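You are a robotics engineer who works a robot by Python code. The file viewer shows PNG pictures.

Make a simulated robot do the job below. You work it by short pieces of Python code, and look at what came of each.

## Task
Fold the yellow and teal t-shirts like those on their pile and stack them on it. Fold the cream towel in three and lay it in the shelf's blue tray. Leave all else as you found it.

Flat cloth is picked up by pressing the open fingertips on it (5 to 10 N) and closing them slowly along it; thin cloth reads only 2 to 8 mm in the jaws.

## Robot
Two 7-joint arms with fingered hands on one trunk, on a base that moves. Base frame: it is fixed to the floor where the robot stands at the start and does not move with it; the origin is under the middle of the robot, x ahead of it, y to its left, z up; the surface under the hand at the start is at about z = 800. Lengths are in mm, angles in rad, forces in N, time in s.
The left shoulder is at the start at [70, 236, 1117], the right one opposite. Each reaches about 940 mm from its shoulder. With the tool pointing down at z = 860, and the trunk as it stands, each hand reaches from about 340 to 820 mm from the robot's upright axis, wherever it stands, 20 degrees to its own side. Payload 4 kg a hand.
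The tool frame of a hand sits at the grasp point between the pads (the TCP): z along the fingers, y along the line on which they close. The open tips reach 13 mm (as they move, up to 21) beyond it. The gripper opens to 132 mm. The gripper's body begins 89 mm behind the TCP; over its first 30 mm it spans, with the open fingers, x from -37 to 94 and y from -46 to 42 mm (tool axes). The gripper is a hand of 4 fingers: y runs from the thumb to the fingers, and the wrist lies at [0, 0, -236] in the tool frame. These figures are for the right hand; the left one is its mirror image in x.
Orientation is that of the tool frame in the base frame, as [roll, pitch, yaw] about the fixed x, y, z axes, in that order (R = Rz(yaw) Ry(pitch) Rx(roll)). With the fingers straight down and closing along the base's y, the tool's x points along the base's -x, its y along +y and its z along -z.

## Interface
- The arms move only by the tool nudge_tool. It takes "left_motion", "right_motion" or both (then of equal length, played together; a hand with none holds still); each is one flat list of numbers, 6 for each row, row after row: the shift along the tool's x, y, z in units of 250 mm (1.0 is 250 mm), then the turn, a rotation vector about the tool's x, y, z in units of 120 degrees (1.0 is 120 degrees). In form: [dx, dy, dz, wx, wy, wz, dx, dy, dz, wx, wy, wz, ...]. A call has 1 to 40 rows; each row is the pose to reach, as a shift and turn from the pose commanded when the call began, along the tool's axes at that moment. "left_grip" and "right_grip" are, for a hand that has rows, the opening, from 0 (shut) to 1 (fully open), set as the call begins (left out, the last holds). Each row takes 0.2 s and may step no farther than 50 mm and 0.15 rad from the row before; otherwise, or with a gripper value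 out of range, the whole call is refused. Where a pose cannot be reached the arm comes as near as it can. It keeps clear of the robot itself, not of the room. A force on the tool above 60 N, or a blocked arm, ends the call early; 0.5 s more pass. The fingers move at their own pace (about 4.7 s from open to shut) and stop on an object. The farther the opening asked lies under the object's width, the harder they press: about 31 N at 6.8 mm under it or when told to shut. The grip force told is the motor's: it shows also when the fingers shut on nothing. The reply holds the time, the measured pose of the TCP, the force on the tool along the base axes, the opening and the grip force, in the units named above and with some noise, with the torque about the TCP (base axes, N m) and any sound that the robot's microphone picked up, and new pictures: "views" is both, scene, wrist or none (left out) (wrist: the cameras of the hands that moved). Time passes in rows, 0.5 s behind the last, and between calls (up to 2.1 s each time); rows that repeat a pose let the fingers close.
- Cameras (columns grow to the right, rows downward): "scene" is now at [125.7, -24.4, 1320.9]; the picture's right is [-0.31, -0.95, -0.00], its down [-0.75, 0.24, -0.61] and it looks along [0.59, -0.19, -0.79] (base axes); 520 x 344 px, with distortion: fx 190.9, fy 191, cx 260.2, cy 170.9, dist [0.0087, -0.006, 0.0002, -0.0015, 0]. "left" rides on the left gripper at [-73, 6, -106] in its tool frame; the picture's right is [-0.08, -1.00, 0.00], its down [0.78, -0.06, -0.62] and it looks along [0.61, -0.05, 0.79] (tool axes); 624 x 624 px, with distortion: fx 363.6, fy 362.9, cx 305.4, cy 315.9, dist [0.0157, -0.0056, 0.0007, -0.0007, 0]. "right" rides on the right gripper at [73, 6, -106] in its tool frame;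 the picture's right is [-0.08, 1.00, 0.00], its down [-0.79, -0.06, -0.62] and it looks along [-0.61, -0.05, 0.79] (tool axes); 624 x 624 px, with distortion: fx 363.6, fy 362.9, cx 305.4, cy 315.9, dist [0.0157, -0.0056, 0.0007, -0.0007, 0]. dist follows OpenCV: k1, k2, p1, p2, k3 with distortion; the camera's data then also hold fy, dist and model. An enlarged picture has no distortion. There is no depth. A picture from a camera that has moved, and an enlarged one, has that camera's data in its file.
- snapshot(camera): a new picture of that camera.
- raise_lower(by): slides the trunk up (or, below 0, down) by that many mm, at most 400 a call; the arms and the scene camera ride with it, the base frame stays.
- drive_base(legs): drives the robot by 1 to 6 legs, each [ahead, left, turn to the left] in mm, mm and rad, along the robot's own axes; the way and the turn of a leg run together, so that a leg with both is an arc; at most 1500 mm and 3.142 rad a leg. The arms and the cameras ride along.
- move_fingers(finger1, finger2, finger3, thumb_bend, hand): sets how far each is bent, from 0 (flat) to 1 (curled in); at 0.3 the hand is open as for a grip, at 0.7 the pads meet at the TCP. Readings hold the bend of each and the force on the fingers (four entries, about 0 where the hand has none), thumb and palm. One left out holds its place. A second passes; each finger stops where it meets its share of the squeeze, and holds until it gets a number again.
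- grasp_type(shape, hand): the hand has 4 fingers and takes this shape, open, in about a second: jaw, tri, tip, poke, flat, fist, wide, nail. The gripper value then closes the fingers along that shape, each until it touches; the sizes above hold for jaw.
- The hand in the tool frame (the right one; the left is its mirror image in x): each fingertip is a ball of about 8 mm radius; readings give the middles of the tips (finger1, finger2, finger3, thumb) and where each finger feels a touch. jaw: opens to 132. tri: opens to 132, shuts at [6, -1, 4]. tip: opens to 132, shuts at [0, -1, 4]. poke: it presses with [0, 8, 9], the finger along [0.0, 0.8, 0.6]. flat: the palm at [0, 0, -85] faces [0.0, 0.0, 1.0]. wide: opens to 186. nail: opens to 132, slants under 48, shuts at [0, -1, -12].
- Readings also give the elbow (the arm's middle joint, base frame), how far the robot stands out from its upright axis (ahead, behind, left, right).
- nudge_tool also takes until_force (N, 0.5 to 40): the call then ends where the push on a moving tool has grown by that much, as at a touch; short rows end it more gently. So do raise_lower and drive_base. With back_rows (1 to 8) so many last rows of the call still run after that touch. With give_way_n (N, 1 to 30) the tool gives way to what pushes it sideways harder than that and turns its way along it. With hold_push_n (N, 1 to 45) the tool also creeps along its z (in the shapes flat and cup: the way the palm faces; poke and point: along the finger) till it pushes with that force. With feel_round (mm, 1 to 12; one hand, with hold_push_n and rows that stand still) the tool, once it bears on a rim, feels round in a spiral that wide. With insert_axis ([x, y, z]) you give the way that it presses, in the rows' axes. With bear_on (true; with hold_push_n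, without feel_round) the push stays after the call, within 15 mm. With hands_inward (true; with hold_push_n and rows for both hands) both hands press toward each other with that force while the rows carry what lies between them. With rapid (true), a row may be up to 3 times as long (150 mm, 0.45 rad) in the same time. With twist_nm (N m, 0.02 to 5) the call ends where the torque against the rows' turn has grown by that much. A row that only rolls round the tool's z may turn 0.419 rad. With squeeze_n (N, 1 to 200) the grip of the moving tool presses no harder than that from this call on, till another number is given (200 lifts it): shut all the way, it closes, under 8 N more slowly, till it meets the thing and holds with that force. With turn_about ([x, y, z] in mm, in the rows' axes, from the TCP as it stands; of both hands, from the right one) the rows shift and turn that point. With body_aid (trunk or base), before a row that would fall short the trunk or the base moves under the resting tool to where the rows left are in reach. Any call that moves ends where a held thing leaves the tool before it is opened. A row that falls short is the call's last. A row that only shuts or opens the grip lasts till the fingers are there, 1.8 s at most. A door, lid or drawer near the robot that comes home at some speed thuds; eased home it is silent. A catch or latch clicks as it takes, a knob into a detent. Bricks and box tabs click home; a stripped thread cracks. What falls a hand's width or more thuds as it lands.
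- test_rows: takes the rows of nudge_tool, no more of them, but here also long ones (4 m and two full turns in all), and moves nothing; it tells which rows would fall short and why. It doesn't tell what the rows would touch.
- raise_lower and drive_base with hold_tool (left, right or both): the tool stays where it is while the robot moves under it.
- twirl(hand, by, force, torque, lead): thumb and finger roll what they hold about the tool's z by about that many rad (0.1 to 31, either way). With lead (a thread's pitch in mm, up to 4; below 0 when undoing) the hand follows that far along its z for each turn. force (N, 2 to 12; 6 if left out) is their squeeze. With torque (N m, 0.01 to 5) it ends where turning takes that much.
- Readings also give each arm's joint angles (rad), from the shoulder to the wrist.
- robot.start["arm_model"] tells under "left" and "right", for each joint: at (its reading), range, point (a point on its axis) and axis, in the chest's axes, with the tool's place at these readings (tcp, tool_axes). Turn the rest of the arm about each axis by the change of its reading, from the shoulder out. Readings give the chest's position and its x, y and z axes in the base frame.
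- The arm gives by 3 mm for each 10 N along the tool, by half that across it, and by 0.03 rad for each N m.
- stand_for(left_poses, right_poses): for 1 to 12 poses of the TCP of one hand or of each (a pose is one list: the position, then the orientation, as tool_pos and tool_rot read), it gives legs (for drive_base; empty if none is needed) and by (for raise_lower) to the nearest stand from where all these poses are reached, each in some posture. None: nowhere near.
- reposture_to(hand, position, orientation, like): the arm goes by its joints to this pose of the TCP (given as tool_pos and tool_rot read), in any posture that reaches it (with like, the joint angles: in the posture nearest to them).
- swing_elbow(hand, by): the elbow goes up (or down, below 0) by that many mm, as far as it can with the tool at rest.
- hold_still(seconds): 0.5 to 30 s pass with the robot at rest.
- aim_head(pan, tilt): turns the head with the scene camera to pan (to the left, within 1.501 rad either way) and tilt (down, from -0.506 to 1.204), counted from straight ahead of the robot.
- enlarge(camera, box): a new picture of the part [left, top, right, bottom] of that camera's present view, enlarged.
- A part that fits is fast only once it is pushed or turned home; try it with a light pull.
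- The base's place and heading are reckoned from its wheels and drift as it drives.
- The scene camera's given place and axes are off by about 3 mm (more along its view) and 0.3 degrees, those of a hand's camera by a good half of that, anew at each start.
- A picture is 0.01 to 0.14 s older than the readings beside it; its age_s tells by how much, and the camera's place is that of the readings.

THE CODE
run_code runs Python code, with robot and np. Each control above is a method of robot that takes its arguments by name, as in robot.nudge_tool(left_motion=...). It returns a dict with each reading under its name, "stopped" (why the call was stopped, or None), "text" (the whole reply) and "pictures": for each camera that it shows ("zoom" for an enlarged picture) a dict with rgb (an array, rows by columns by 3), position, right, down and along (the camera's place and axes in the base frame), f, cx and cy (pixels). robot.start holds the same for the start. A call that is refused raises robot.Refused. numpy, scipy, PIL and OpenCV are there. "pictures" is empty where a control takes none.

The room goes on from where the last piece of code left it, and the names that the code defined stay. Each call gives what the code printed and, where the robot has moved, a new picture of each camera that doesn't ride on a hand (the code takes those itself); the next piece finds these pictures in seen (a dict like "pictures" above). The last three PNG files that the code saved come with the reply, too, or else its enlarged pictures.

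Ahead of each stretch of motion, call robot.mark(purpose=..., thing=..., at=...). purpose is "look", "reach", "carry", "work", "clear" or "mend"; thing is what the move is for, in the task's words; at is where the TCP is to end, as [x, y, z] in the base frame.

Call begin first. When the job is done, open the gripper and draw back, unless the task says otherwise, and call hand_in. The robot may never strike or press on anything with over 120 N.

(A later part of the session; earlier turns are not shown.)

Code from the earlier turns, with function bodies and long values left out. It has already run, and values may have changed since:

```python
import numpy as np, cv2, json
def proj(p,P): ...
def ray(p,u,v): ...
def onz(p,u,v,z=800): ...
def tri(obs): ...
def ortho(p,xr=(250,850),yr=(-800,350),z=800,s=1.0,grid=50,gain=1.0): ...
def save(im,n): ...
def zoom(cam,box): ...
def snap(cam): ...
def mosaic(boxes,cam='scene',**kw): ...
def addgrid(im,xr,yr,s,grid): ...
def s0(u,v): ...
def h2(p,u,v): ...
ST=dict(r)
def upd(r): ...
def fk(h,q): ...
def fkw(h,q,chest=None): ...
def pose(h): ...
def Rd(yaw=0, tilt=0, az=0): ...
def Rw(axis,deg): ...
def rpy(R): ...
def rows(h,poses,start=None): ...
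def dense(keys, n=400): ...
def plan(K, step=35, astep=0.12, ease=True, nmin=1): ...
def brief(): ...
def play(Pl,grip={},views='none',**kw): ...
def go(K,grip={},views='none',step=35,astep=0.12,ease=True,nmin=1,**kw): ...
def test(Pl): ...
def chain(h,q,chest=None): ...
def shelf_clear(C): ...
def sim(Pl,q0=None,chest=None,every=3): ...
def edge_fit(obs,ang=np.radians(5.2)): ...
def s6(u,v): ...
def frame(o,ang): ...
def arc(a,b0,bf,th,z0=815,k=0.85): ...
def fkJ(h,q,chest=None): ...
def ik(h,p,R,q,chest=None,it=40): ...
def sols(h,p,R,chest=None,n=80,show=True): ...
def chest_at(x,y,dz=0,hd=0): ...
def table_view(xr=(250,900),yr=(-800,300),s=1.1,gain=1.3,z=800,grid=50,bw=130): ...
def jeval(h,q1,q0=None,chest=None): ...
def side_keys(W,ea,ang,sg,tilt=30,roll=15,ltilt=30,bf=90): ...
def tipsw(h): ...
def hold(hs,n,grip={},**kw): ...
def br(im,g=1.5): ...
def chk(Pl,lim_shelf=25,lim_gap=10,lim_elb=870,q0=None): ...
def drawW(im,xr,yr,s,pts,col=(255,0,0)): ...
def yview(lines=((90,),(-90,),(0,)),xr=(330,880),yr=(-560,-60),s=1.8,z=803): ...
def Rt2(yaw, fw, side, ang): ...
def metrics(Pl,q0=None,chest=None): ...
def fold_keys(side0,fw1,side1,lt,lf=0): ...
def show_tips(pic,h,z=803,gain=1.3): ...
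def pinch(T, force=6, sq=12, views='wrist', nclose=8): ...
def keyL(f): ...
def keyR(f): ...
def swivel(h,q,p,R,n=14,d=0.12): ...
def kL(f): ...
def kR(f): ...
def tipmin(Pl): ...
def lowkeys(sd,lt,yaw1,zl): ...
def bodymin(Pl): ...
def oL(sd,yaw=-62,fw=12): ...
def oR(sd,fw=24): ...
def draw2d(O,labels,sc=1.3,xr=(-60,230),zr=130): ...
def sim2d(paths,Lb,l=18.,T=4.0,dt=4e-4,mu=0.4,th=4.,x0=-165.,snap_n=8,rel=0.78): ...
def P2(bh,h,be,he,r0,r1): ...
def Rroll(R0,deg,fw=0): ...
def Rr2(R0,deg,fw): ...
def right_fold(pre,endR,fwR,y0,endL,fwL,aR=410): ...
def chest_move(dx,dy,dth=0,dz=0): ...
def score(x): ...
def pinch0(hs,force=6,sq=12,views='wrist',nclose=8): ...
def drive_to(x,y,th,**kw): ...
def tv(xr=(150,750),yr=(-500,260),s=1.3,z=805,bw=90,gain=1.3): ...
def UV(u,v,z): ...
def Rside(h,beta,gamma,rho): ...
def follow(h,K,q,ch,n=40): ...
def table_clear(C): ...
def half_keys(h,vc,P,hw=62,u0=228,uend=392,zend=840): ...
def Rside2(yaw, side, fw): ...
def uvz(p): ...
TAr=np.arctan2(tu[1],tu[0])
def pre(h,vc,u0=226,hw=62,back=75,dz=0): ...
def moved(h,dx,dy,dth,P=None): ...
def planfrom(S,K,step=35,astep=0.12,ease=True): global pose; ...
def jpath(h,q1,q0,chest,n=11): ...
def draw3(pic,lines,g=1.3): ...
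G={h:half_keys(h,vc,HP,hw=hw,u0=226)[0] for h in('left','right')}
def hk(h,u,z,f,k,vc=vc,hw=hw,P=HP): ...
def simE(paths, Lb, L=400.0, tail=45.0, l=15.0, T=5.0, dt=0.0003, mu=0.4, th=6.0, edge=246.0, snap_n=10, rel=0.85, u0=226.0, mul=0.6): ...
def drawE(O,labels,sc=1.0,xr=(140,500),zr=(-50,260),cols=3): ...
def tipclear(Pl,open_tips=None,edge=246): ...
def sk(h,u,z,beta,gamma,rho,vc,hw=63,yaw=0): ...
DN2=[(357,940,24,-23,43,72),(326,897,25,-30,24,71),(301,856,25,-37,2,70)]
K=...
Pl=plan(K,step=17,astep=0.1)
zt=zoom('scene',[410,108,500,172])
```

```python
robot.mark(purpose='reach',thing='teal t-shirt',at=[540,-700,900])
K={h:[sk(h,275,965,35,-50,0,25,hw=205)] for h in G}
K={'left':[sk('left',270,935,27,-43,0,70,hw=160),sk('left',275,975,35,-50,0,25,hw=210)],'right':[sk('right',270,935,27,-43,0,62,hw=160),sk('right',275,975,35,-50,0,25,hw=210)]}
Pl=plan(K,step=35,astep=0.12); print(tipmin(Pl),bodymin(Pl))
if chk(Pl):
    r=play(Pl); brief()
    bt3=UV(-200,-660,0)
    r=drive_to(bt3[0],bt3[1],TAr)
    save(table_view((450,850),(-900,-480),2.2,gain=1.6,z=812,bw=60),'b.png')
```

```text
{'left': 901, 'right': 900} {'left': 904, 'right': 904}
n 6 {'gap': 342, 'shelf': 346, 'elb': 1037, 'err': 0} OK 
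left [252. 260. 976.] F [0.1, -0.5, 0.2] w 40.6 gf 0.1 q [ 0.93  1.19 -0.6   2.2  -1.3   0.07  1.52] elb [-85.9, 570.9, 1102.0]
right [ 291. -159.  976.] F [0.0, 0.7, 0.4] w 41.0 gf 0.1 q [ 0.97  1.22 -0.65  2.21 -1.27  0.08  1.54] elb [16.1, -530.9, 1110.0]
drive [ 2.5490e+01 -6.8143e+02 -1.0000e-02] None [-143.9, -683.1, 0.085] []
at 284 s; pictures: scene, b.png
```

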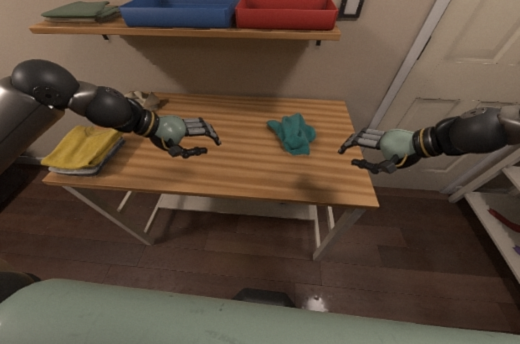

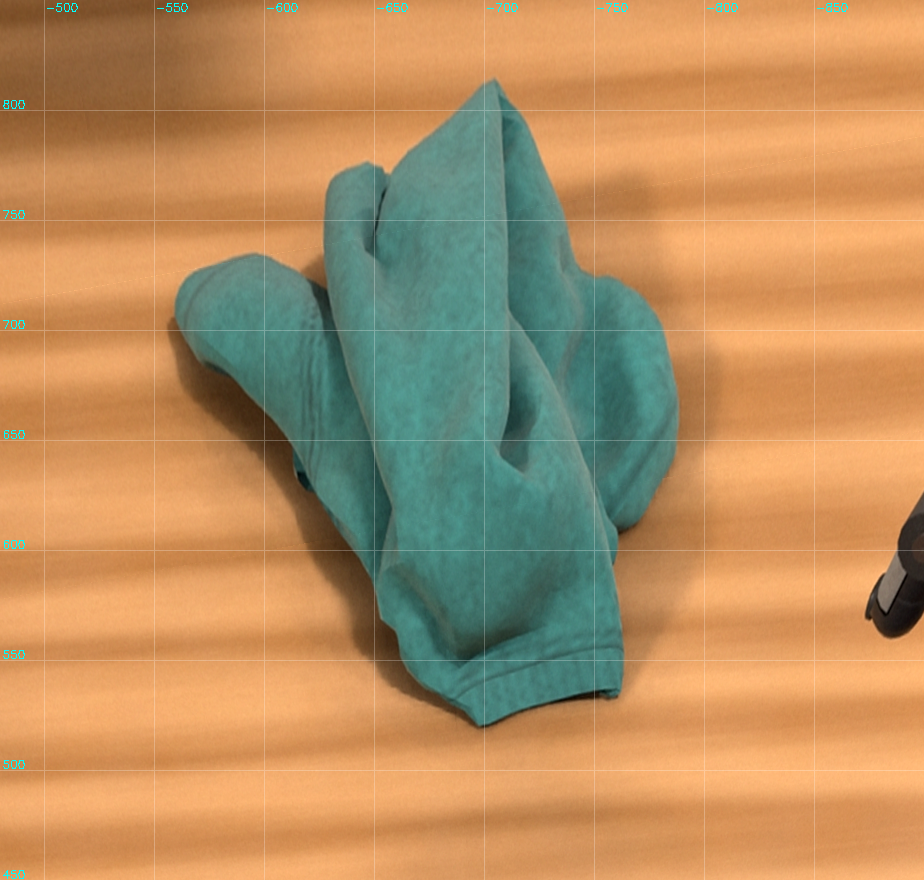

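```python
zt=zoom('scene',[255,108,330,160]); 
save(cv2.resize(br(zt['rgb'],1.8),None,fx=2,fy=2,interpolation=cv2.INTER_CUBIC),'a.png')
pl,pr=snap('left'),snap('right'); save(np.hstack([br(pl['rgb'],1.3),br(pr['rgb'],1.3)]),'b.png')
```

```text
at 284 s; pictures: a.png, b.png
```

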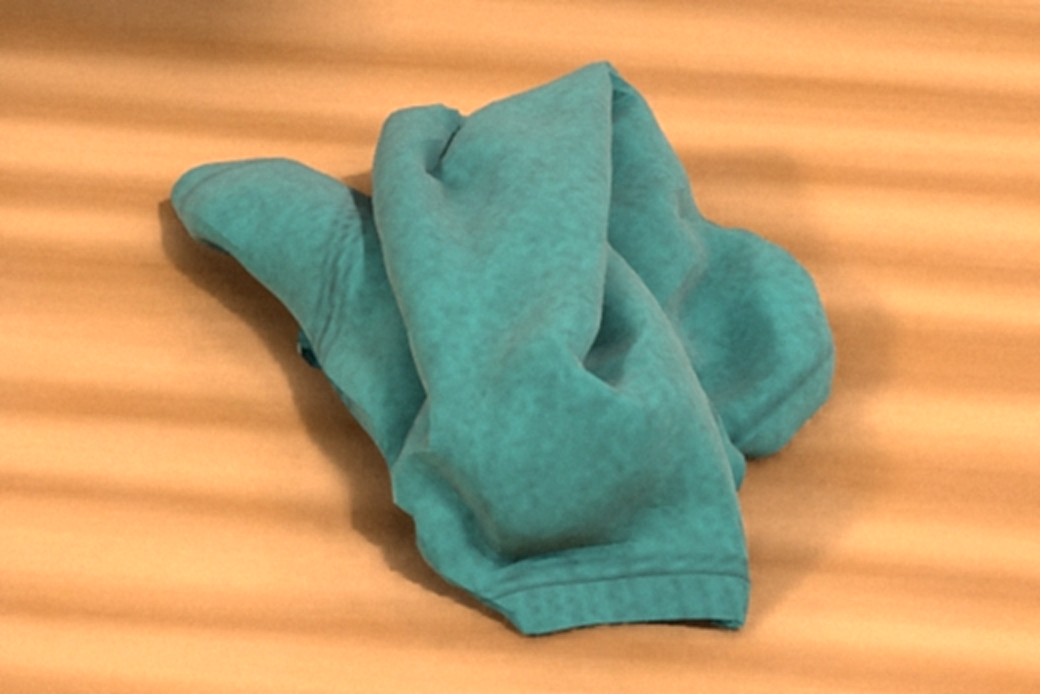

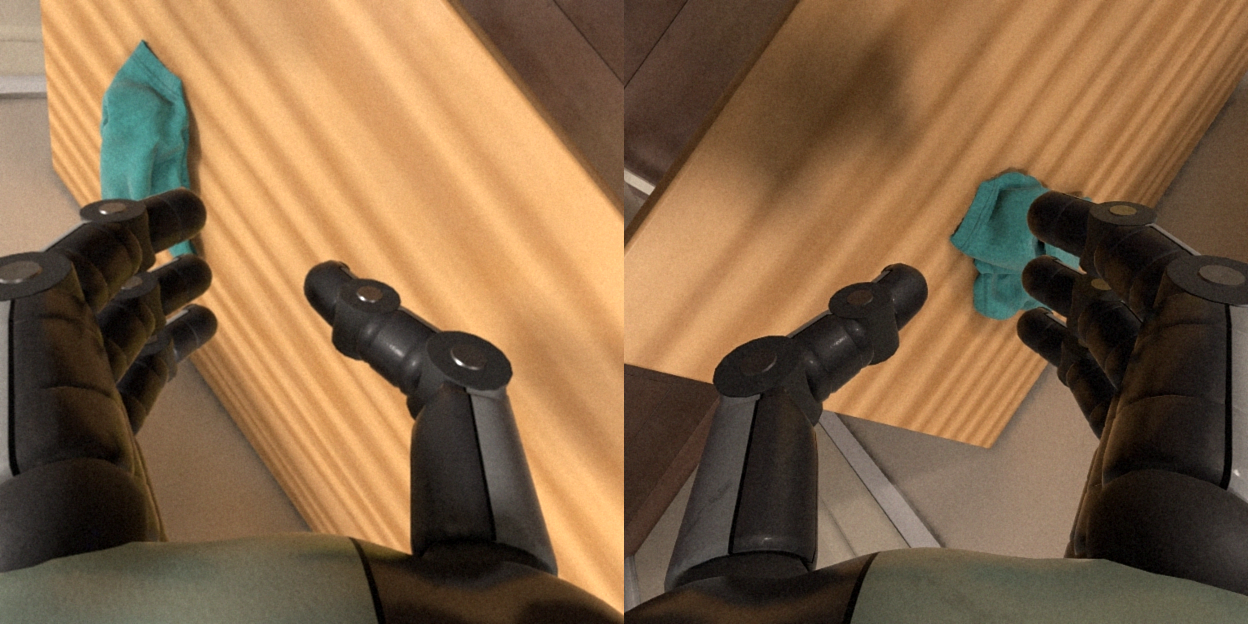

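```python
for h in G: upd(robot.move_fingers(thumb_bend=0.52,hand=h))
RLs=Rside('left',36,-40,0); M=np.array([660,-590,830.])
fh=RLs[:,2].copy(); fh[2]=0; fh/=np.linalg.norm(fh)
pLs=M-fh*95+[0,0,35]
RRs=Rside('right',35,-48,0); pRs=np.array([545,-860,900.])
robot.mark(purpose='reach',thing='teal t-shirt: left sleeve at the shoulder',at=M.tolist())
Pl=plan({'left':[(pLs,RLs)],'right':[(pRs,RRs)]},step=30); print(tipmin(Pl),bodymin(Pl)); sim(Pl,every=20)
if chk(Pl):
    r=play(Pl,views='wrist'); brief()
    pl,pr=r['pictures']['left'],r['pictures']['right']
    save(np.hstack([br(pl['rgb'],1.3),br(pr['rgb'],1.3)]),'a.png')
```

```text
{'left': 824, 'right': 863} {'left': 849, 'right': 895}
0 gap 381 | l err 0 shelf 307 elb [  25. -119. 1092.] q [ 0.9  1.1 -0.6  2.1 -1.3  0.   1.5] | r err 0 shelf 315 elb [  105. -1213.  1106.] q [ 1.   1.2 -0.7  2.2 -1.3  0.1  1.5]
11 gap 359 | l err 0 shelf 178 elb [ 171. -257. 1030.] q [ 1.1  0.5 -0.9  1.2 -1.  -0.1  0.9] | r err 0 shelf 207 elb [  185. -1144.  1070.] q [ 1.1  0.9 -0.8  1.5 -1.2  0.   1. ]
n 12 {'gap': 359, 'shelf': 178, 'elb': 1030, 'err': 0} OK 
left [ 598. -519.  866.] F [-0.1, -0.5, 0.3] w 68.2 gf 0.0 q [ 1.07  0.57 -0.92  1.23 -0.97 -0.08  0.96] elb [170.2, -251.1, 1035.9]
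right [ 545. -861.  900.] F [0.2, 0.6, 0.3] w 68.6 gf 0.1 q [ 1.05  0.9  -0.82  1.49 -1.23  0.02  1.02] elb [183.0, -1146.8, 1068.1]
at 289 s; pictures: scene, a.png
```

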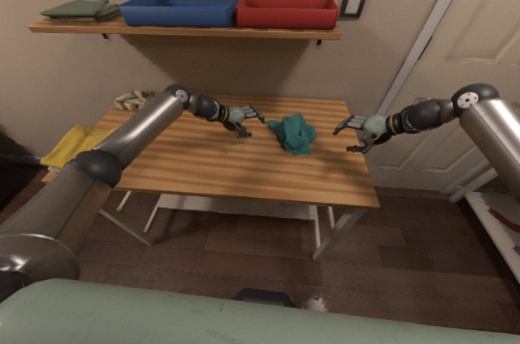

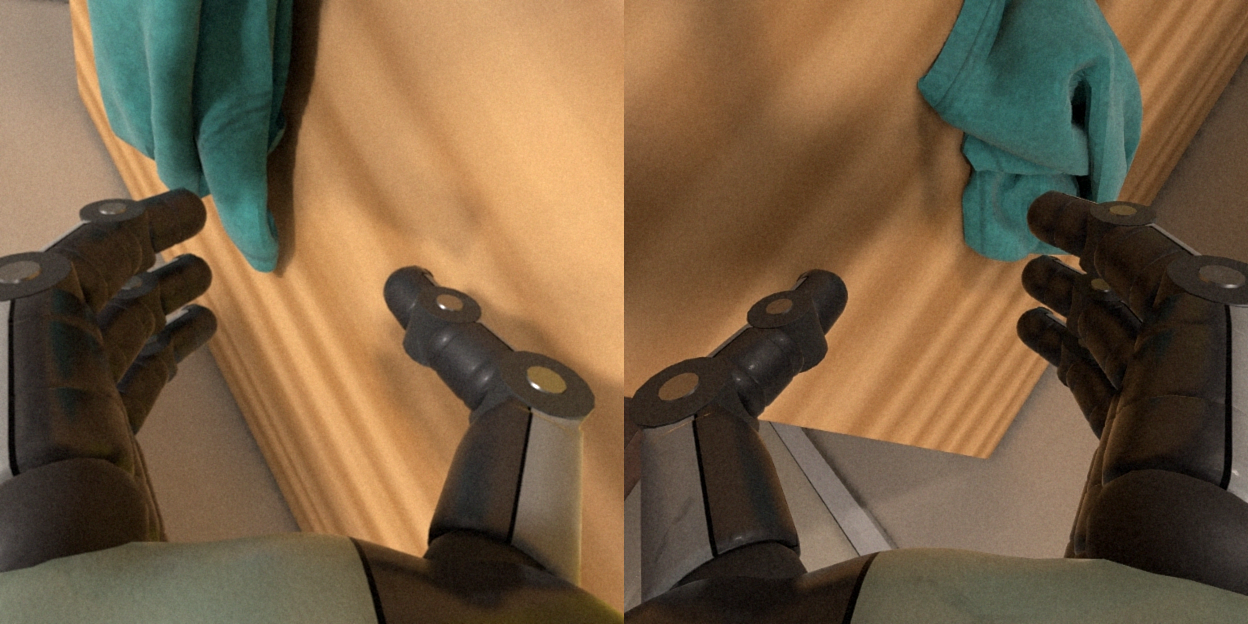

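```python
zl=zoom('left',[60,0,360,300]); zr=zoom('right',[260,0,560,300])
save(np.hstack([np.rot90(br(zl['rgb'],2.2),-1),np.rot90(br(zr['rgb'],2.0),1)]),'a.png')
save(np.hstack([br(zl['rgb'],2.2),br(zr['rgb'],2.0)]),'b.png')
zt=zoom('scene',[255,108,330,160])
```

```text
at 289 s; pictures: a.png, b.png
```

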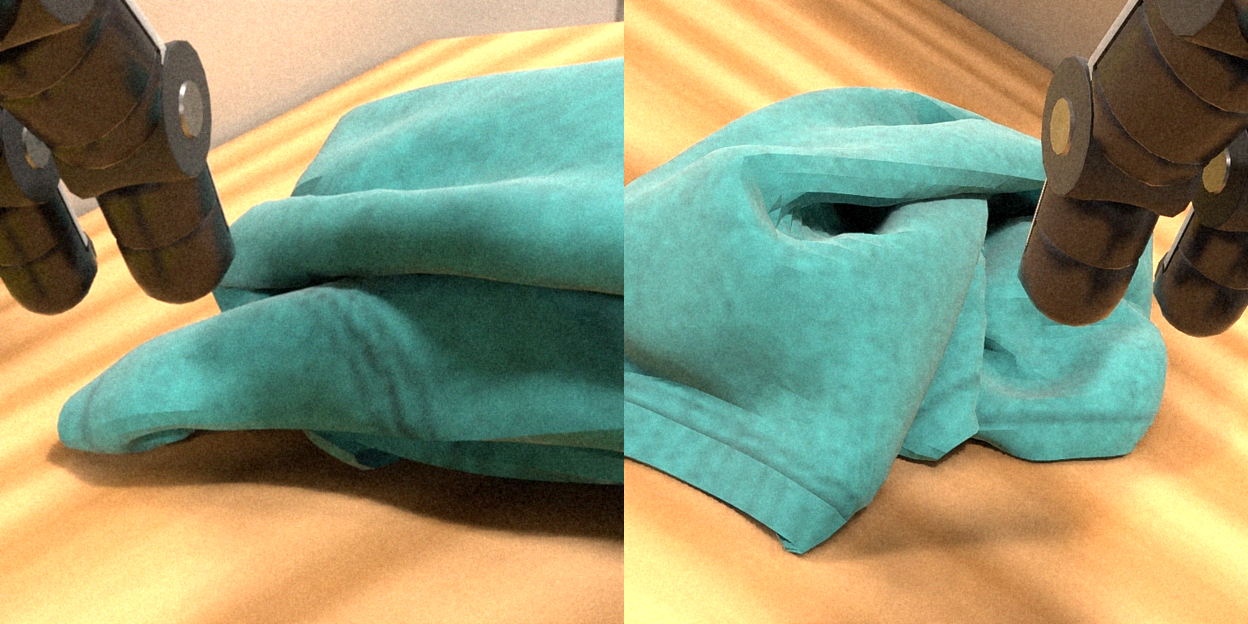

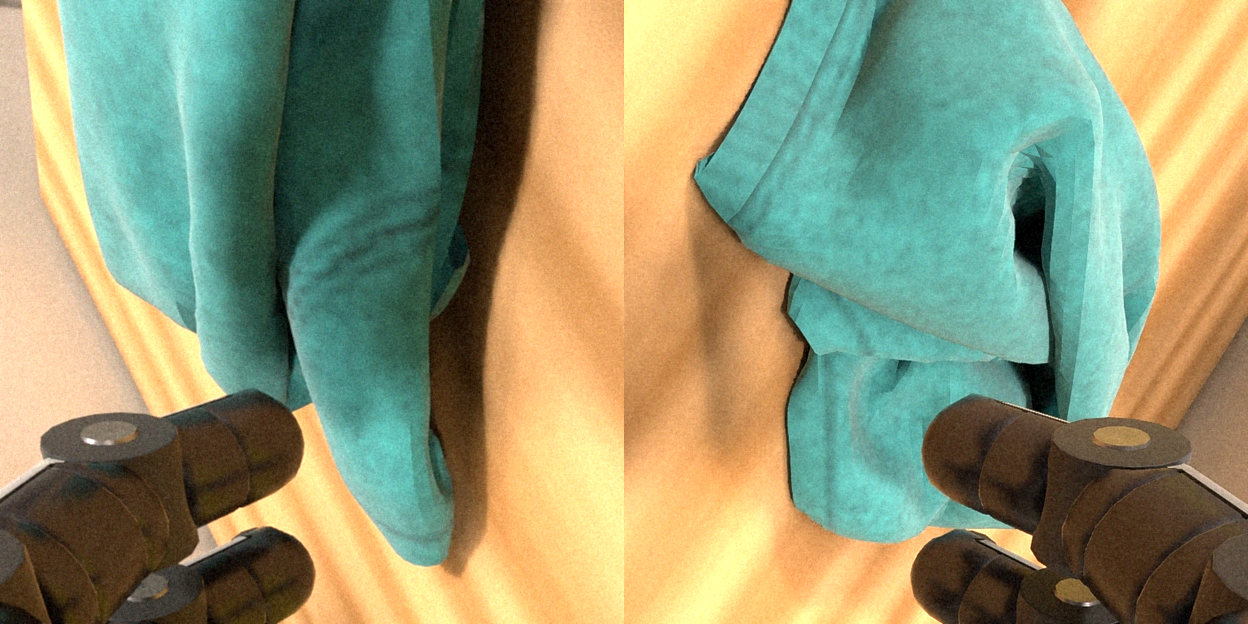

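```python
print(zt['rgb'].shape)
for nm,obs in [('seam',[(zl,440,205),(zt,157,177)]),('tip',[(zl,443,560),(zt,87,101)]),('notch',[(zl,430,430),(zt,113,126)]),('peek',[(zl,467,265),(zt,150,172)]),('seamtop',[(zl,288,280),(zt,178,100)]),('colR',[(zr,72,172),(zt,370,314)]),('cuff?',[(zr,165,305),(zt,369,240)])]:
    t=tri(obs); print(nm,np.round(t[0],1),np.round(t[1],1))
# top edge of the sleeve: intersect left-camera rays with the scene camera's plane through the edge
A,B=ray(zt,150,165),ray(zt,118,130); nrm=np.cross(A,B)
for a in [(440,205),(433,280),(430,350),(430,420)]:
    d=ray(zl,*a); o=zl['position']; s=((zt['position']-o)@nrm)/(d@nrm); print(np.round(o+s*d,1))
print(np.round(tipsw('left'),0), ST['left_fingertips'])
```

```text
(347, 520, 3)
seam [ 626.1 -618.   814.8] [1.5 1.5]
tip [ 722.8 -556.4  795.7] [0.4 0.4]
notch [ 671.6 -582.4  814.7] [1.9 1.9]
peek [ 641.3 -611.8  803.3] [3. 3.]
seamtop [ 663.3 -625.4  844.5] [5.2 5.2]
colR [ 543.6 -760.5  801.1] [0.2 0.2]
cuff? [ 590.9 -756.5  812.6] [3.8 3.8]
[ 633.4 -624.6  805.9]
[ 645.2 -612.3  808.8]
[ 658.9 -600.5  809.4]
[ 675.8 -587.9  807.9]
[[ 602. -557.  892.]
 [ 618. -542.  893.]
 [ 636. -528.  893.]
 [ 583. -502.  833.]] [[-22.6, 40.7, 6.3], [-0.1, 41.2, 5.3], [22.7, 41.5, 6.1], [0.0, -39.5, 3.6]]
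at 289 s; pictures: none, as the robot has not moved
```

```python
upd(robot.move_fingers(finger1=0.42,finger2=0.42,finger3=0.42,thumb_bend=0.67,hand='left'))
Rg=Rside('left',36,-46,0); th=np.array([0,-12.5,2.5]); nin=np.array([0.66,-0.75,0]); E=np.array([657,-597,807.5])
def at_thumb(P,R,th=th): return (P-R@th,R)
K={'left':[at_thumb(E-nin*40+[0,0,8],Rg),at_thumb(E-nin*18,Rg),at_thumb(E+nin*15,Rg)]}
Pl=plan(K,step=11); print(bodymin(Pl))
if chk(Pl):
    r=play(Pl,views='wrist'); brief(); print(np.round(tipsw('left'),0),ST['left_fingertips'])
    zl=zoom('left',[130,110,430,410]); zt=zoom('scene',[245,105,320,157])
    save(np.rot90(br(zl['rgb'],2.2),-1),'a.png'); save(br(zt['rgb'],1.8),'b.png')
```

```text
{'left': 810}
n 15 {'gap': 285, 'shelf': 127, 'elb': 1035, 'err': 0} OK 
left [ 674. -615.  820.] F [-0.8, -0.3, 2.6] w 58.1 gf 1.0 q [ 1.3   0.07 -1.11  0.42 -0.9   0.04  0.75] elb [246.0, -415.0, 1086.1]
right [ 544. -861.  900.] F [0.0, 0.4, 0.2] w 68.6 gf 0.1 q [ 1.05  0.9  -0.82  1.49 -1.23  0.02  1.02] elb [183.0, -1146.8, 1068.1]
[[ 684. -662.  854.]
 [ 702. -646.  854.]
 [ 719. -632.  853.]
 [ 668. -609.  806.]] [[-23.1, 54.5, 4.7], [0.6, 53.8, 4.8], [23.1, 53.4, 6.5], [-0.8, -15.0, 4.2]]
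at 294 s; pictures: scene, a.png, b.png
```

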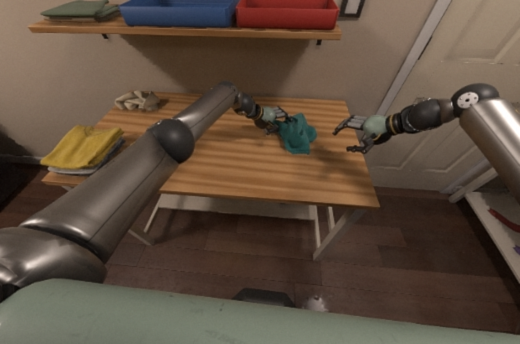

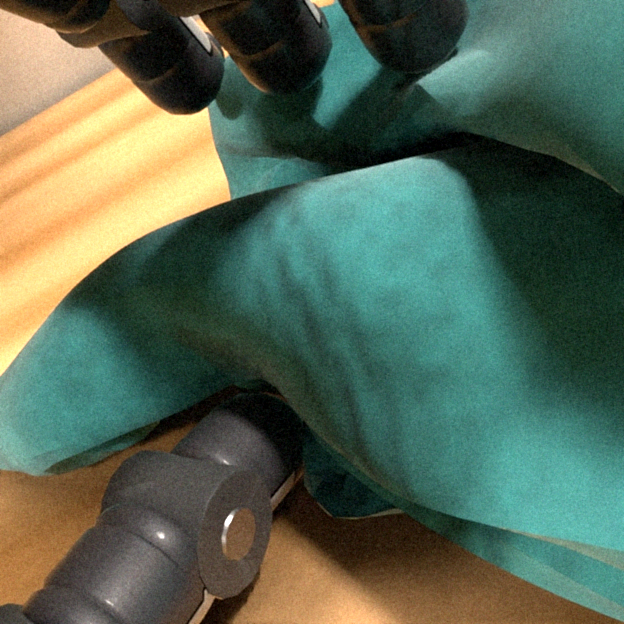

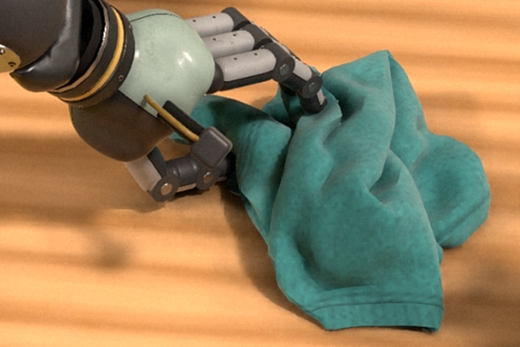

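```python
Rg2=Rside('left',36,-33,0); th=np.array(ST['left_fingertips'][3])
Pl=plan({'left':[at_thumb(E+nin*20+[0,0,5],Rg2,th)]},step=6,astep=0.07); print(bodymin(Pl))
if chk(Pl):
    r=play(Pl); brief()
    upd(robot.move_fingers(finger1=0.63,finger2=0.78,finger3=0.63,thumb_bend=0.76,hand='left'))
    r=upd(robot.hold_still(seconds=2.2)); print(ST['left_fingertips'],ST['left_bend'],ST['left_finger forces'])
    zl=zoom('left',[130,110,430,410]); zt=zoom('scene',[245,105,320,157])
    save(np.rot90(br(zl['rgb'],2.2),-1),'a.png'); save(br(zt['rgb'],1.8),'b.png')
```

```text
{'left': 803}
n 6 {'gap': 287, 'shelf': 132, 'elb': 1036, 'err': 0} OK 
STOPPED stopped in row 4 (left hand): the held thing left the tool; the commanded pose is now the measured one
left [ 673. -615.  824.] F [0.1, -0.3, 0.4] w 57.3 gf 0.1 q [ 1.17  0.2  -1.01  0.67 -0.8   0.02  0.75] elb [228.0, -371.9, 1045.9]
right [ 545. -861.  900.] F [-0.1, 0.2, 0.2] w 68.6 gf 0.1 q [ 1.05  0.9  -0.82  1.49 -1.23  0.02  1.02] elb [183.0, -1147.8, 1068.1]
[[-23.2, 21.4, 4.6], [-0.2, 16.2, 2.0], [22.8, 19.9, 5.1], [-0.3, -2.6, -1.0]] [0.62, 0.66, 0.63, 0.72] [0.0, 0.0, 0.0, 0.0, 0.0, 0.1]
at 299 s; pictures: scene, a.png, b.png
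```

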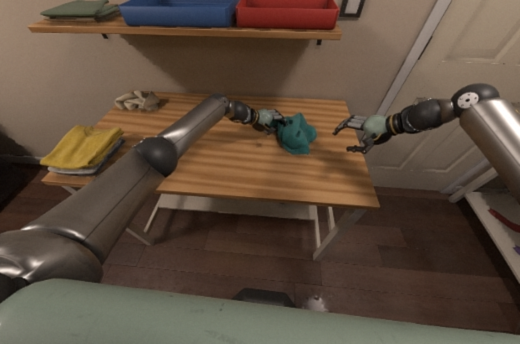

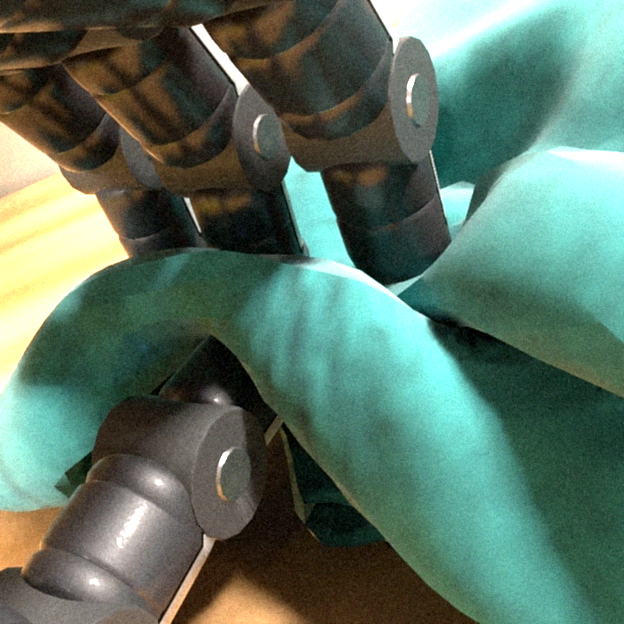

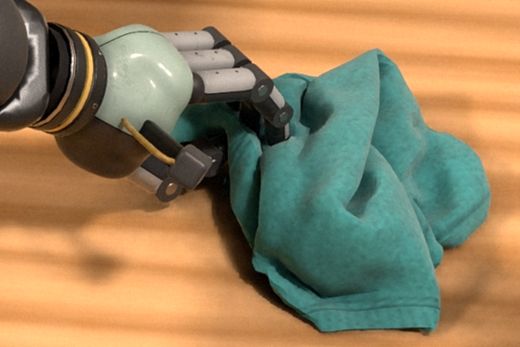

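```python
robot.mark(purpose='work',thing='teal t-shirt: lift by the left shoulder to open it',at=[470,-560,1190])
K={'left':[(np.array([650,-600,890.]),Rside('left',36,-37,0)),(np.array([560,-575,1010.]),Rside('left',36,-38,0)),(np.array([480,-560,1120.]),Rside('left',36,-35,0)),(np.array([465,-560,1190.]),Rside('left',36,-32,0))],
   'right':[(np.array([535,-865,905.]),Rside('right',35,-44,0)),(np.array([480,-880,920.]),Rside('right',35,-32,0)),(np.array([420,-880,935.]),Rside('right',35,-20,0)),(np.array([400,-875,940.]),Rside('right',35,-15,0))]}
Pl=plan(K,step=30); sim(Pl,every=5)
if chk(Pl):
    r=play(Pl,views='wrist'); brief(); print(ST['left_fingertips'])
    pl,pr=r['pictures']['left'],r['pictures']['right']
    save(np.hstack([br(pl['rgb'],1.3),br(pr['rgb'],1.3)]),'a.png')
    zt=zoom('scene',[200,30,380,200]); save(br(zt['rgb'],1.6),'b.png')
```

```text
0 gap 292 | l err 0 shelf 155 elb [ 228. -365. 1048.] q [ 1.2  0.2 -1.   0.7 -0.8  0.   0.8] | r err 0 shelf 210 elb [  181. -1149.  1065.] q [ 1.   0.9 -0.8  1.5 -1.2  0.   1. ]
5 gap 327 | l err 0 shelf 131 elb [ 199. -281. 1057.] q [ 1.2  0.5 -0.8  1.3 -1.1 -0.2  1.1] | r err 0 shelf 254 elb [  120. -1193.  1056.] q [ 0.8  1.1 -0.7  1.7 -1.   0.2  1. ]
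10 gap 378 | l err 0 shelf 155 elb [ 176. -231. 1085.] q [ 1.2  0.6 -0.7  1.7 -1.3 -0.2  1.4] | r err 0 shelf 306 elb [   42. -1235.  1083.] q [ 0.4  1.3 -0.5  1.9 -0.6  0.3  1.1]
15 gap 381 | l err 0 shelf 203 elb [ 169. -208. 1148.] q [ 1.4  0.7 -0.7  1.8 -1.4 -0.1  1.7] | r err 0 shelf 351 elb [    7. -1253.  1141.] q [ 0.1  1.5 -0.5  2.1 -0.   0.4  1.2]
16 gap 381 | l err 0 shelf 203 elb [ 169. -208. 1152.] q [ 1.4  0.7 -0.7  1.8 -1.4 -0.   1.7] | r err 0 shelf 352 elb [    7. -1253.  1140.] q [ 0.1  1.5 -0.5  2.1 -0.   0.4  1.2]
n 17 {'gap': 292, 'shelf': 131, 'elb': 1048, 'err': 0} OK 
left [ 465. -560. 1190.] F [0.1, -0.6, -0.3] w 18.3 gf 0.0 q [ 1.54  0.79 -0.84  1.85 -1.25  0.03  1.74] elb [150.0, -190.0, 1176.9]
right [ 400. -875.  940.] F [0.1, 0.6, 0.4] w 68.6 gf 0.0 q [ 0.08  1.55 -0.53  2.1  -0.01  0.38  1.18] elb [5.0, -1253.1, 1143.0]
[[-23.4, 20.1, 5.5], [-0.4, 16.2, 3.3], [22.8, 19.9, 5.1], [0.5, -3.7, 0.3]]
at 304 s; pictures: scene, a.png, b.png
```

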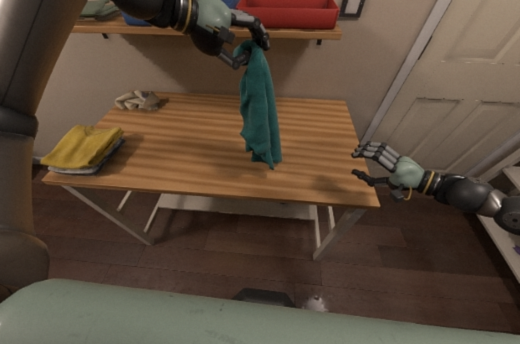

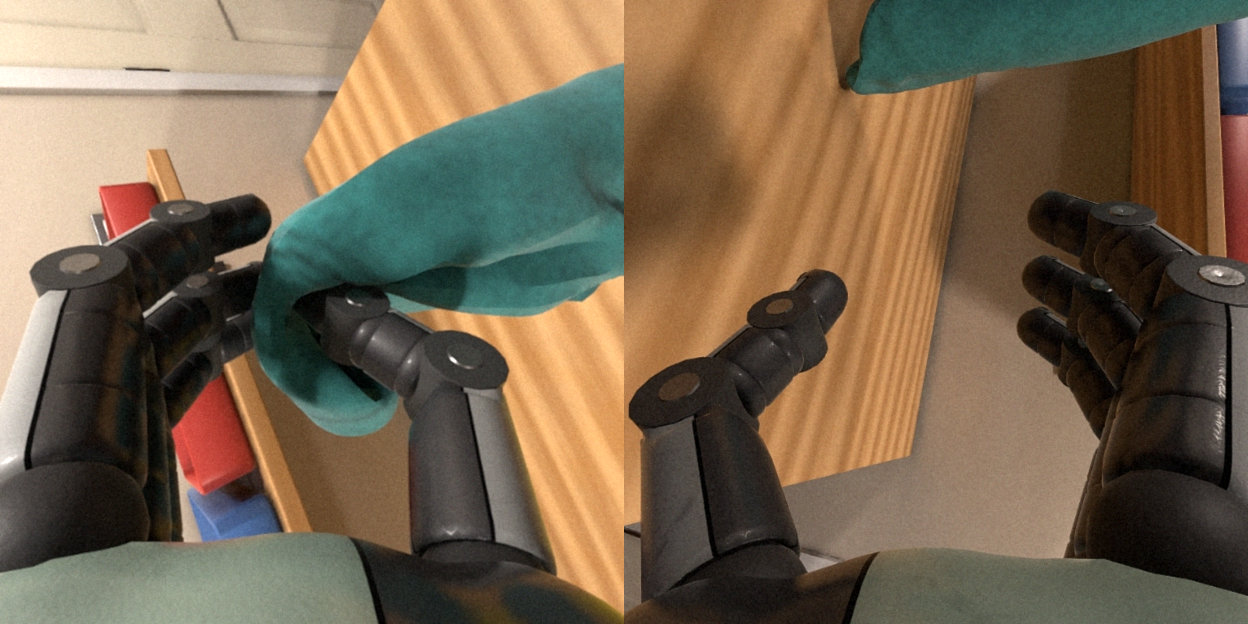

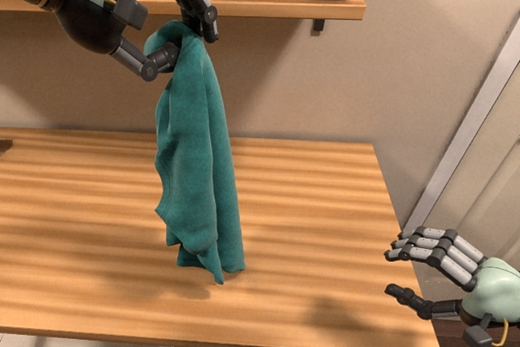

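```python
z1=zoom('scene',[222,35,312,105]); z2=zoom('scene',[222,105,312,180])
save(np.vstack([cv2.resize(br(z1['rgb'],2.2),None,fx=1.5,fy=1.5),cv2.resize(br(z2['rgb'],2.2),None,fx=1.5,fy=1.5)]),'a.png')
zl=zoom('left',[324,30,624,330]); zr=zoom('right',[200,0,624,150])
save(np.hstack([np.rot90(br(zl['rgb'],2.0),-1),np.rot90(br(zr['rgb'],2.0),1)]),'b.png')
print(z1['rgb'].shape,z2['rgb'].shape)
```

```text
(347, 520, 3) (347, 520, 3)
at 308 s; pictures: a.png, b.png
```

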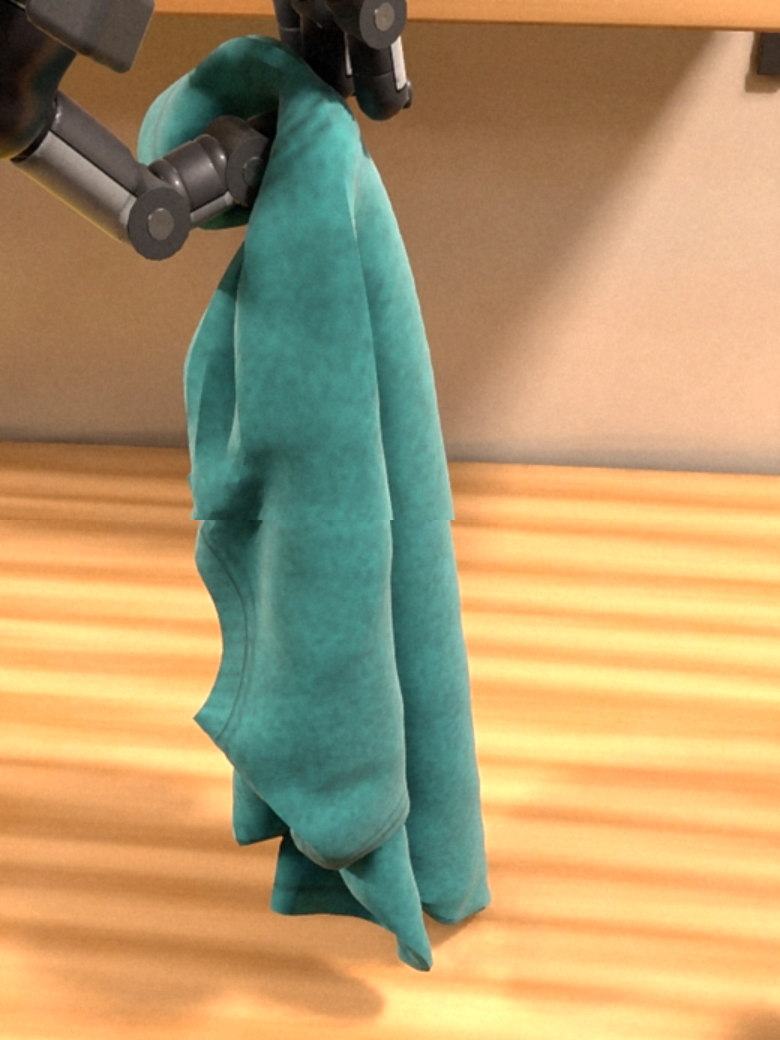

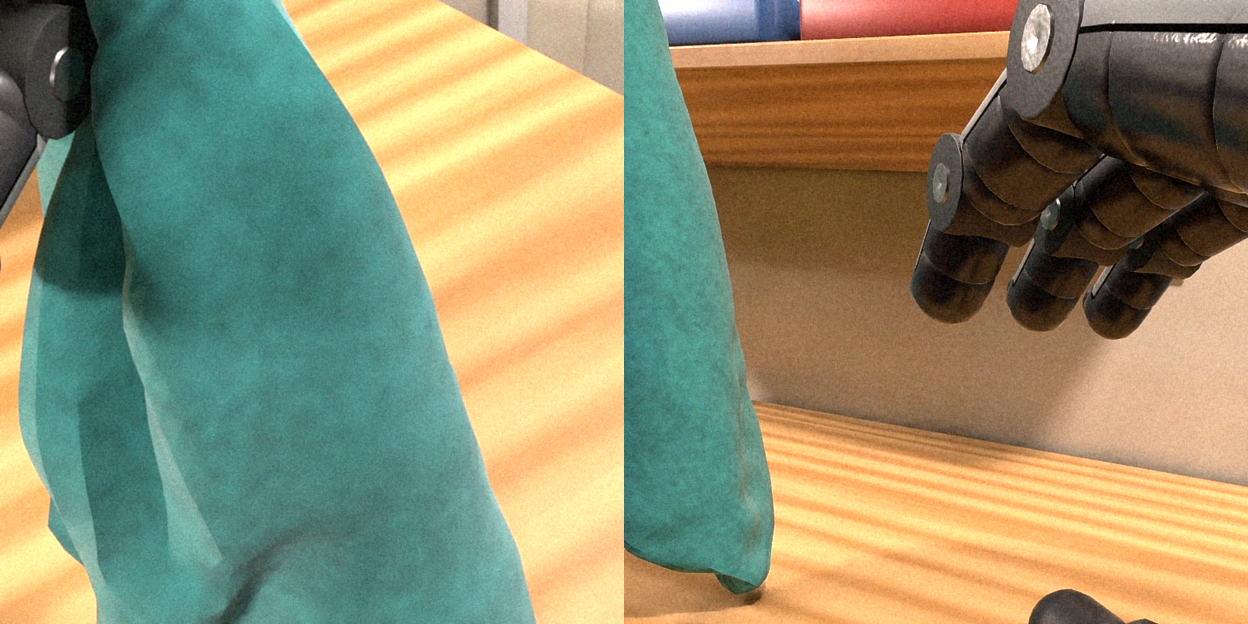

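```python
print(uvz(pose('left')[0]),uvz(np.r_[ST['robot x, y, heading'][:2],0]))
for dz in (0,100):
    print('trunk',dz)
    S={'left':(pose('left')[0]+[0,0,dz],pose('left')[1])}
    Pl=planfrom(S,{'left':[(UV(400,-580,1270+dz*0.3),Rside('left',60,-42,0)),(UV(390,-560,1310),Rside('left',92,-55,0))]},step=30)
    q=sim(Pl,chest=chest_move(0,0,0,dz),every=4)
    for h,sg in (('left',1),('right',-1)):
        print(h); sols(h,UV(540,-660+sg*175,1270),Rside(h,80,-35,0),chest_move(0,0,0,dz),n=30)
```

```text
[ 412.6 -599.5 1190.1] [-205.2 -666.7    0. ]
trunk 0
0 gap 381 | l err 0 shelf 208 elb [ 155. -196. 1190.] q [ 1.6  0.8 -0.9  1.8 -1.3  0.   1.8]
4 gap 381 | l err 0 shelf 248 elb [ 123. -237. 1349.] q [ 2.2  0.6 -1.4  1.7 -1.4  0.1  2.3]
8 gap 381 | l err 0 shelf 268 elb [  73. -331. 1451.] q [ 2.6  0.4 -1.9  1.5 -1.4  0.4  2.6]
10 gap 381 | l err 0 shelf 270 elb [  65. -357. 1464.] q [ 2.7  0.3 -2.   1.4 -1.4  0.5  2.7]
left
[ 2.54  0.54 -2.2   1.52 -0.83  0.12  2.47] marg 0.36 elb [  85. -267. 1410.] J5 [ 321. -418. 1444.] shelf 127
[ 2.01  0.62 -1.29  1.4  -1.37 -0.3   2.14] marg 0.10 elb [ 160. -242. 1300.] J5 [ 336. -394. 1459.] shelf 127
[-0.72  2.55  1.16  1.5  -0.98  0.03  2.38] marg 0.02 elb [ 103. -252. 1384.] J5 [ 324. -414. 1449.] shelf 127
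[-1.07  2.51  1.73  1.42 -1.31 -0.23  2.18] marg 0.05 elb [ 150. -239. 1314.] J5 [ 333. -398. 1458.] shelf 127
right
[ 2.53  0.51 -2.19  1.51 -0.83  0.12  2.49] marg 0.38 elb [  156. -1038.  1412.] J5 [ 360. -846. 1444.] shelf 127
[ 2.01  0.58 -1.29  1.38 -1.36 -0.3   2.15] marg 0.10 elb [  234. -1051.  1303.] J5 [ 380. -866. 1459.] shelf 127
[-0.91  2.55  1.47  1.44 -1.16 -0.1   2.27] marg 0.02 elb [  204. -1057.  1349.] J5 [ 370. -856. 1455.] shelf 127
trunk 100
0 gap 381 | l err 0 shelf 228 elb [ 153. -193. 1283.] q [ 1.6  0.8 -0.9  1.9 -1.3 -0.   1.8]
4 gap 381 | l err 0 shelf 258 elb [ 147. -219. 1388.] q [ 2.   0.7 -1.2  1.9 -1.4 -0.1  2.4]
8 gap 381 | l err 0 shelf 269 elb [ 116. -288. 1499.] q [ 2.4  0.5 -1.7  1.8 -1.4  0.2  2.8]
10 gap 381 | l err 0 shelf 270 elb [ 110. -308. 1516.] q [ 2.5  0.4 -1.8  1.7 -1.4  0.2  2.9]
left
[ 2.43  0.61 -2.25  1.7  -0.73 -0.09  2.52] marg 0.31 elb [ 100. -244. 1479.] J5 [ 328. -408. 1455.] shelf 127
[ 1.63  0.66 -1.    1.58 -1.4  -0.55  2.11] marg 0.07 elb [ 178. -223. 1300.] J5 [ 349. -379. 1461.] shelf 127
[-0.69  2.55  0.86  1.7  -0.71 -0.08  2.53] marg 0.02 elb [  99. -248. 1484.] J5 [ 328. -409. 1455.] shelf 127
[-1.12  2.41  1.54  1.65 -1.1  -0.3   2.28] marg 0.03 elb [ 140. -210. 1384.] J5 [ 338. -396. 1461.] shelf 127
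right
[ 2.42  0.57 -2.24  1.69 -0.73 -0.09  2.54] marg 0.33 elb [  176. -1058.  1482.] J5 [ 369. -853. 1455.] shelf 127
[ 1.65  0.63 -1.03  1.57 -1.39 -0.55  2.12] marg 0.08 elb [  256. -1067.  1304.] J5 [ 395. -878. 1462.] shelf 127
[-0.76  2.55  0.97  1.68 -0.78 -0.11  2.5 ] marg 0.02 elb [  182. -1064.  1471.] J5 [ 370. -854. 1456.] shelf 127
[-1.12  2.45  1.53  1.63 -1.1  -0.3   2.3 ] marg 0.03 elb [  221. -1085.  1389.] J5 [ 381. -864. 1461.] shelf 127
at 308 s; pictures: none, as the robot has not moved
```

```python
Pl=plan({'left':[(UV(408,-590,1260),Rside('left',58,-38,0)),(UV(400,-570,1305),Rside('left',95,-48,0))]},step=22,astep=0.09)
if chk(Pl):
    r=play(Pl,views='wrist'); r=upd(robot.hold_still(seconds=0.8)); brief(); print(ST['left_fingertips'])
    pl,pr=snap('left'),snap('right')
    save(np.hstack([br(pl['rgb'],1.3),br(pr['rgb'],1.3)]),'a.png')
    zt=zoom('scene',[170,0,380,150]); save(cv2.resize(br(zt['rgb'],1.9),None,fx=2,fy=2,interpolation=cv2.INTER_CUBIC),'b.png')
```

```text
n 14 {'gap': 381, 'shelf': 206, 'elb': 1186, 'err': 0} OK 
left [ 449. -533. 1305.] F [-0.1, -0.6, -0.4] w 18.7 gf 0.0 q [ 2.62  0.31 -1.85  1.53 -1.46  0.28  2.82] elb [78.1, -346.7, 1455.1]
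right [ 400. -875.  940.] F [0.2, 0.5, 0.5] w 68.6 gf 0.1 q [ 0.08  1.54 -0.53  2.1  -0.02  0.38  1.18] elb [5.1, -1253.0, 1142.0]
[[-23.4, 20.1, 5.5], [-0.4, 16.2, 3.3], [22.8, 19.9, 5.1], [-0.3, -3.9, 1.0]]
at 312 s; pictures: scene, a.png, b.png
```

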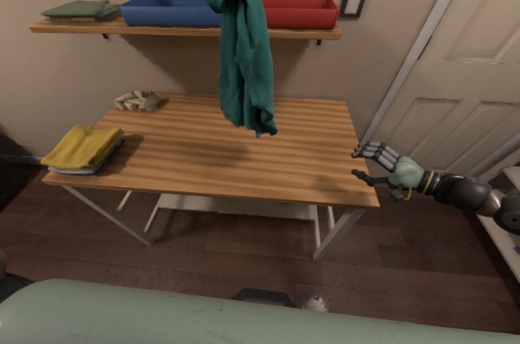

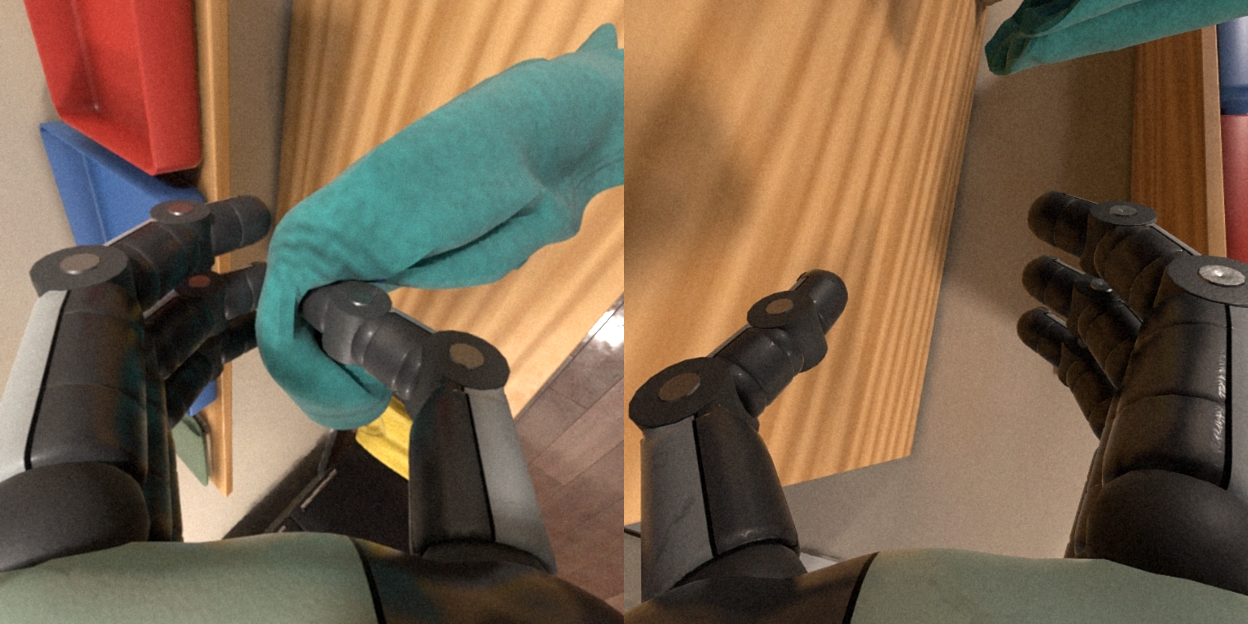

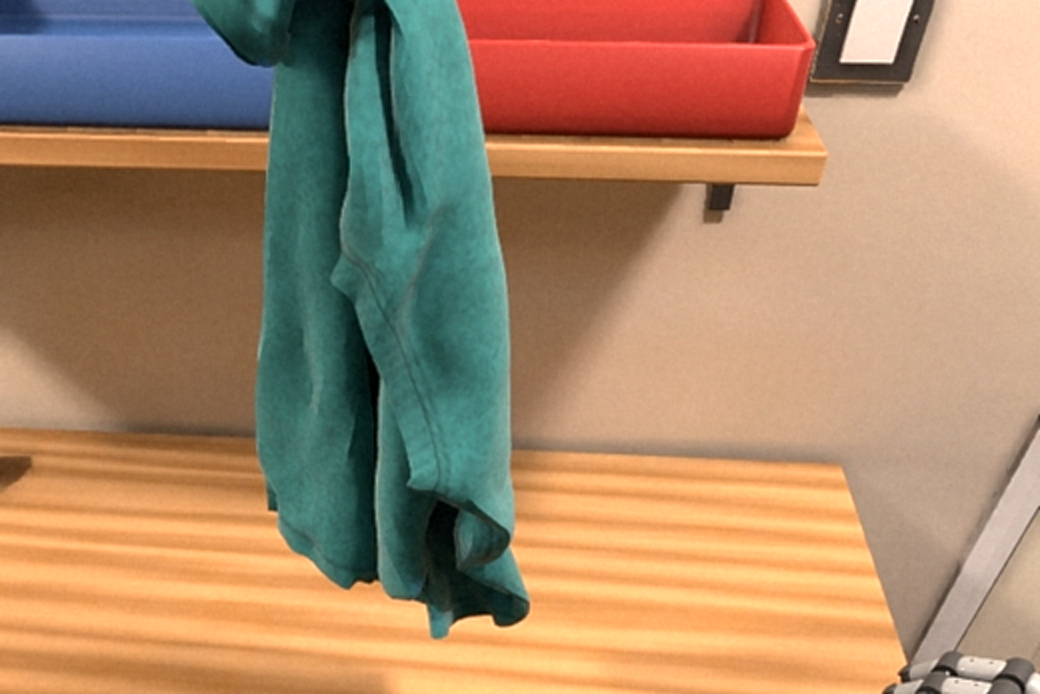

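```python
robot.mark(purpose='reach',thing='teal t-shirt: right shoulder',at=UV(385,-620,990).tolist())
Pl=plan({'right':[(UV(290,-820,985),Rside('right',42,-8,35)),(UV(285,-700,1010),Rside('right',52,0,80))]},step=30,astep=0.13); sim(Pl,every=5)
if chk(Pl):
    r=play(Pl,views='wrist'); brief()
    pr=r['pictures']['right']
    save(br(pr['rgb'],1.6),'a.png')
    zt=zoom('scene',[222,70,312,145]); save(cv2.resize(br(zt['rgb'],2.2),None,fx=2,fy=2,interpolation=cv2.INTER_CUBIC),'b.png')
```

```text
0 gap 381 | r err 0 shelf 354 elb [    5. -1253.  1141.] q [ 0.1  1.5 -0.5  2.1 -0.   0.4  1.2]
5 gap 381 | r err 0 shelf 372 elb [    5. -1249.  1108.] q [ 0.1  1.4 -0.5  2.4  0.1 -0.   1.7]
10 gap 353 | r err 0 shelf 381 elb [   15. -1192.   971.] q [ 0.1  1.  -0.6  2.5  0.1 -0.4  2. ]
13 gap 333 | r err 0 shelf 383 elb [   18. -1142.   914.] q [ 0.1  0.8 -0.7  2.5  0.2 -0.5  2. ]
n 14 {'gap': 333, 'shelf': 354, 'elb': 914, 'err': 0} OK 
left [ 449. -532. 1304.] F [0.0, -0.6, -0.5] w 18.7 gf 0.0 q [ 2.62  0.31 -1.85  1.53 -1.46  0.28  2.82] elb [78.0, -348.1, 1455.0]
right [ 347. -671. 1011.] F [0.2, 0.8, 0.4] w 68.6 gf 0.1 q [ 0.1   0.81 -0.71  2.5   0.16 -0.51  1.99] elb [17.1, -1141.1, 914.0]
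at 315 s; pictures: scene, a.png, b.png
```

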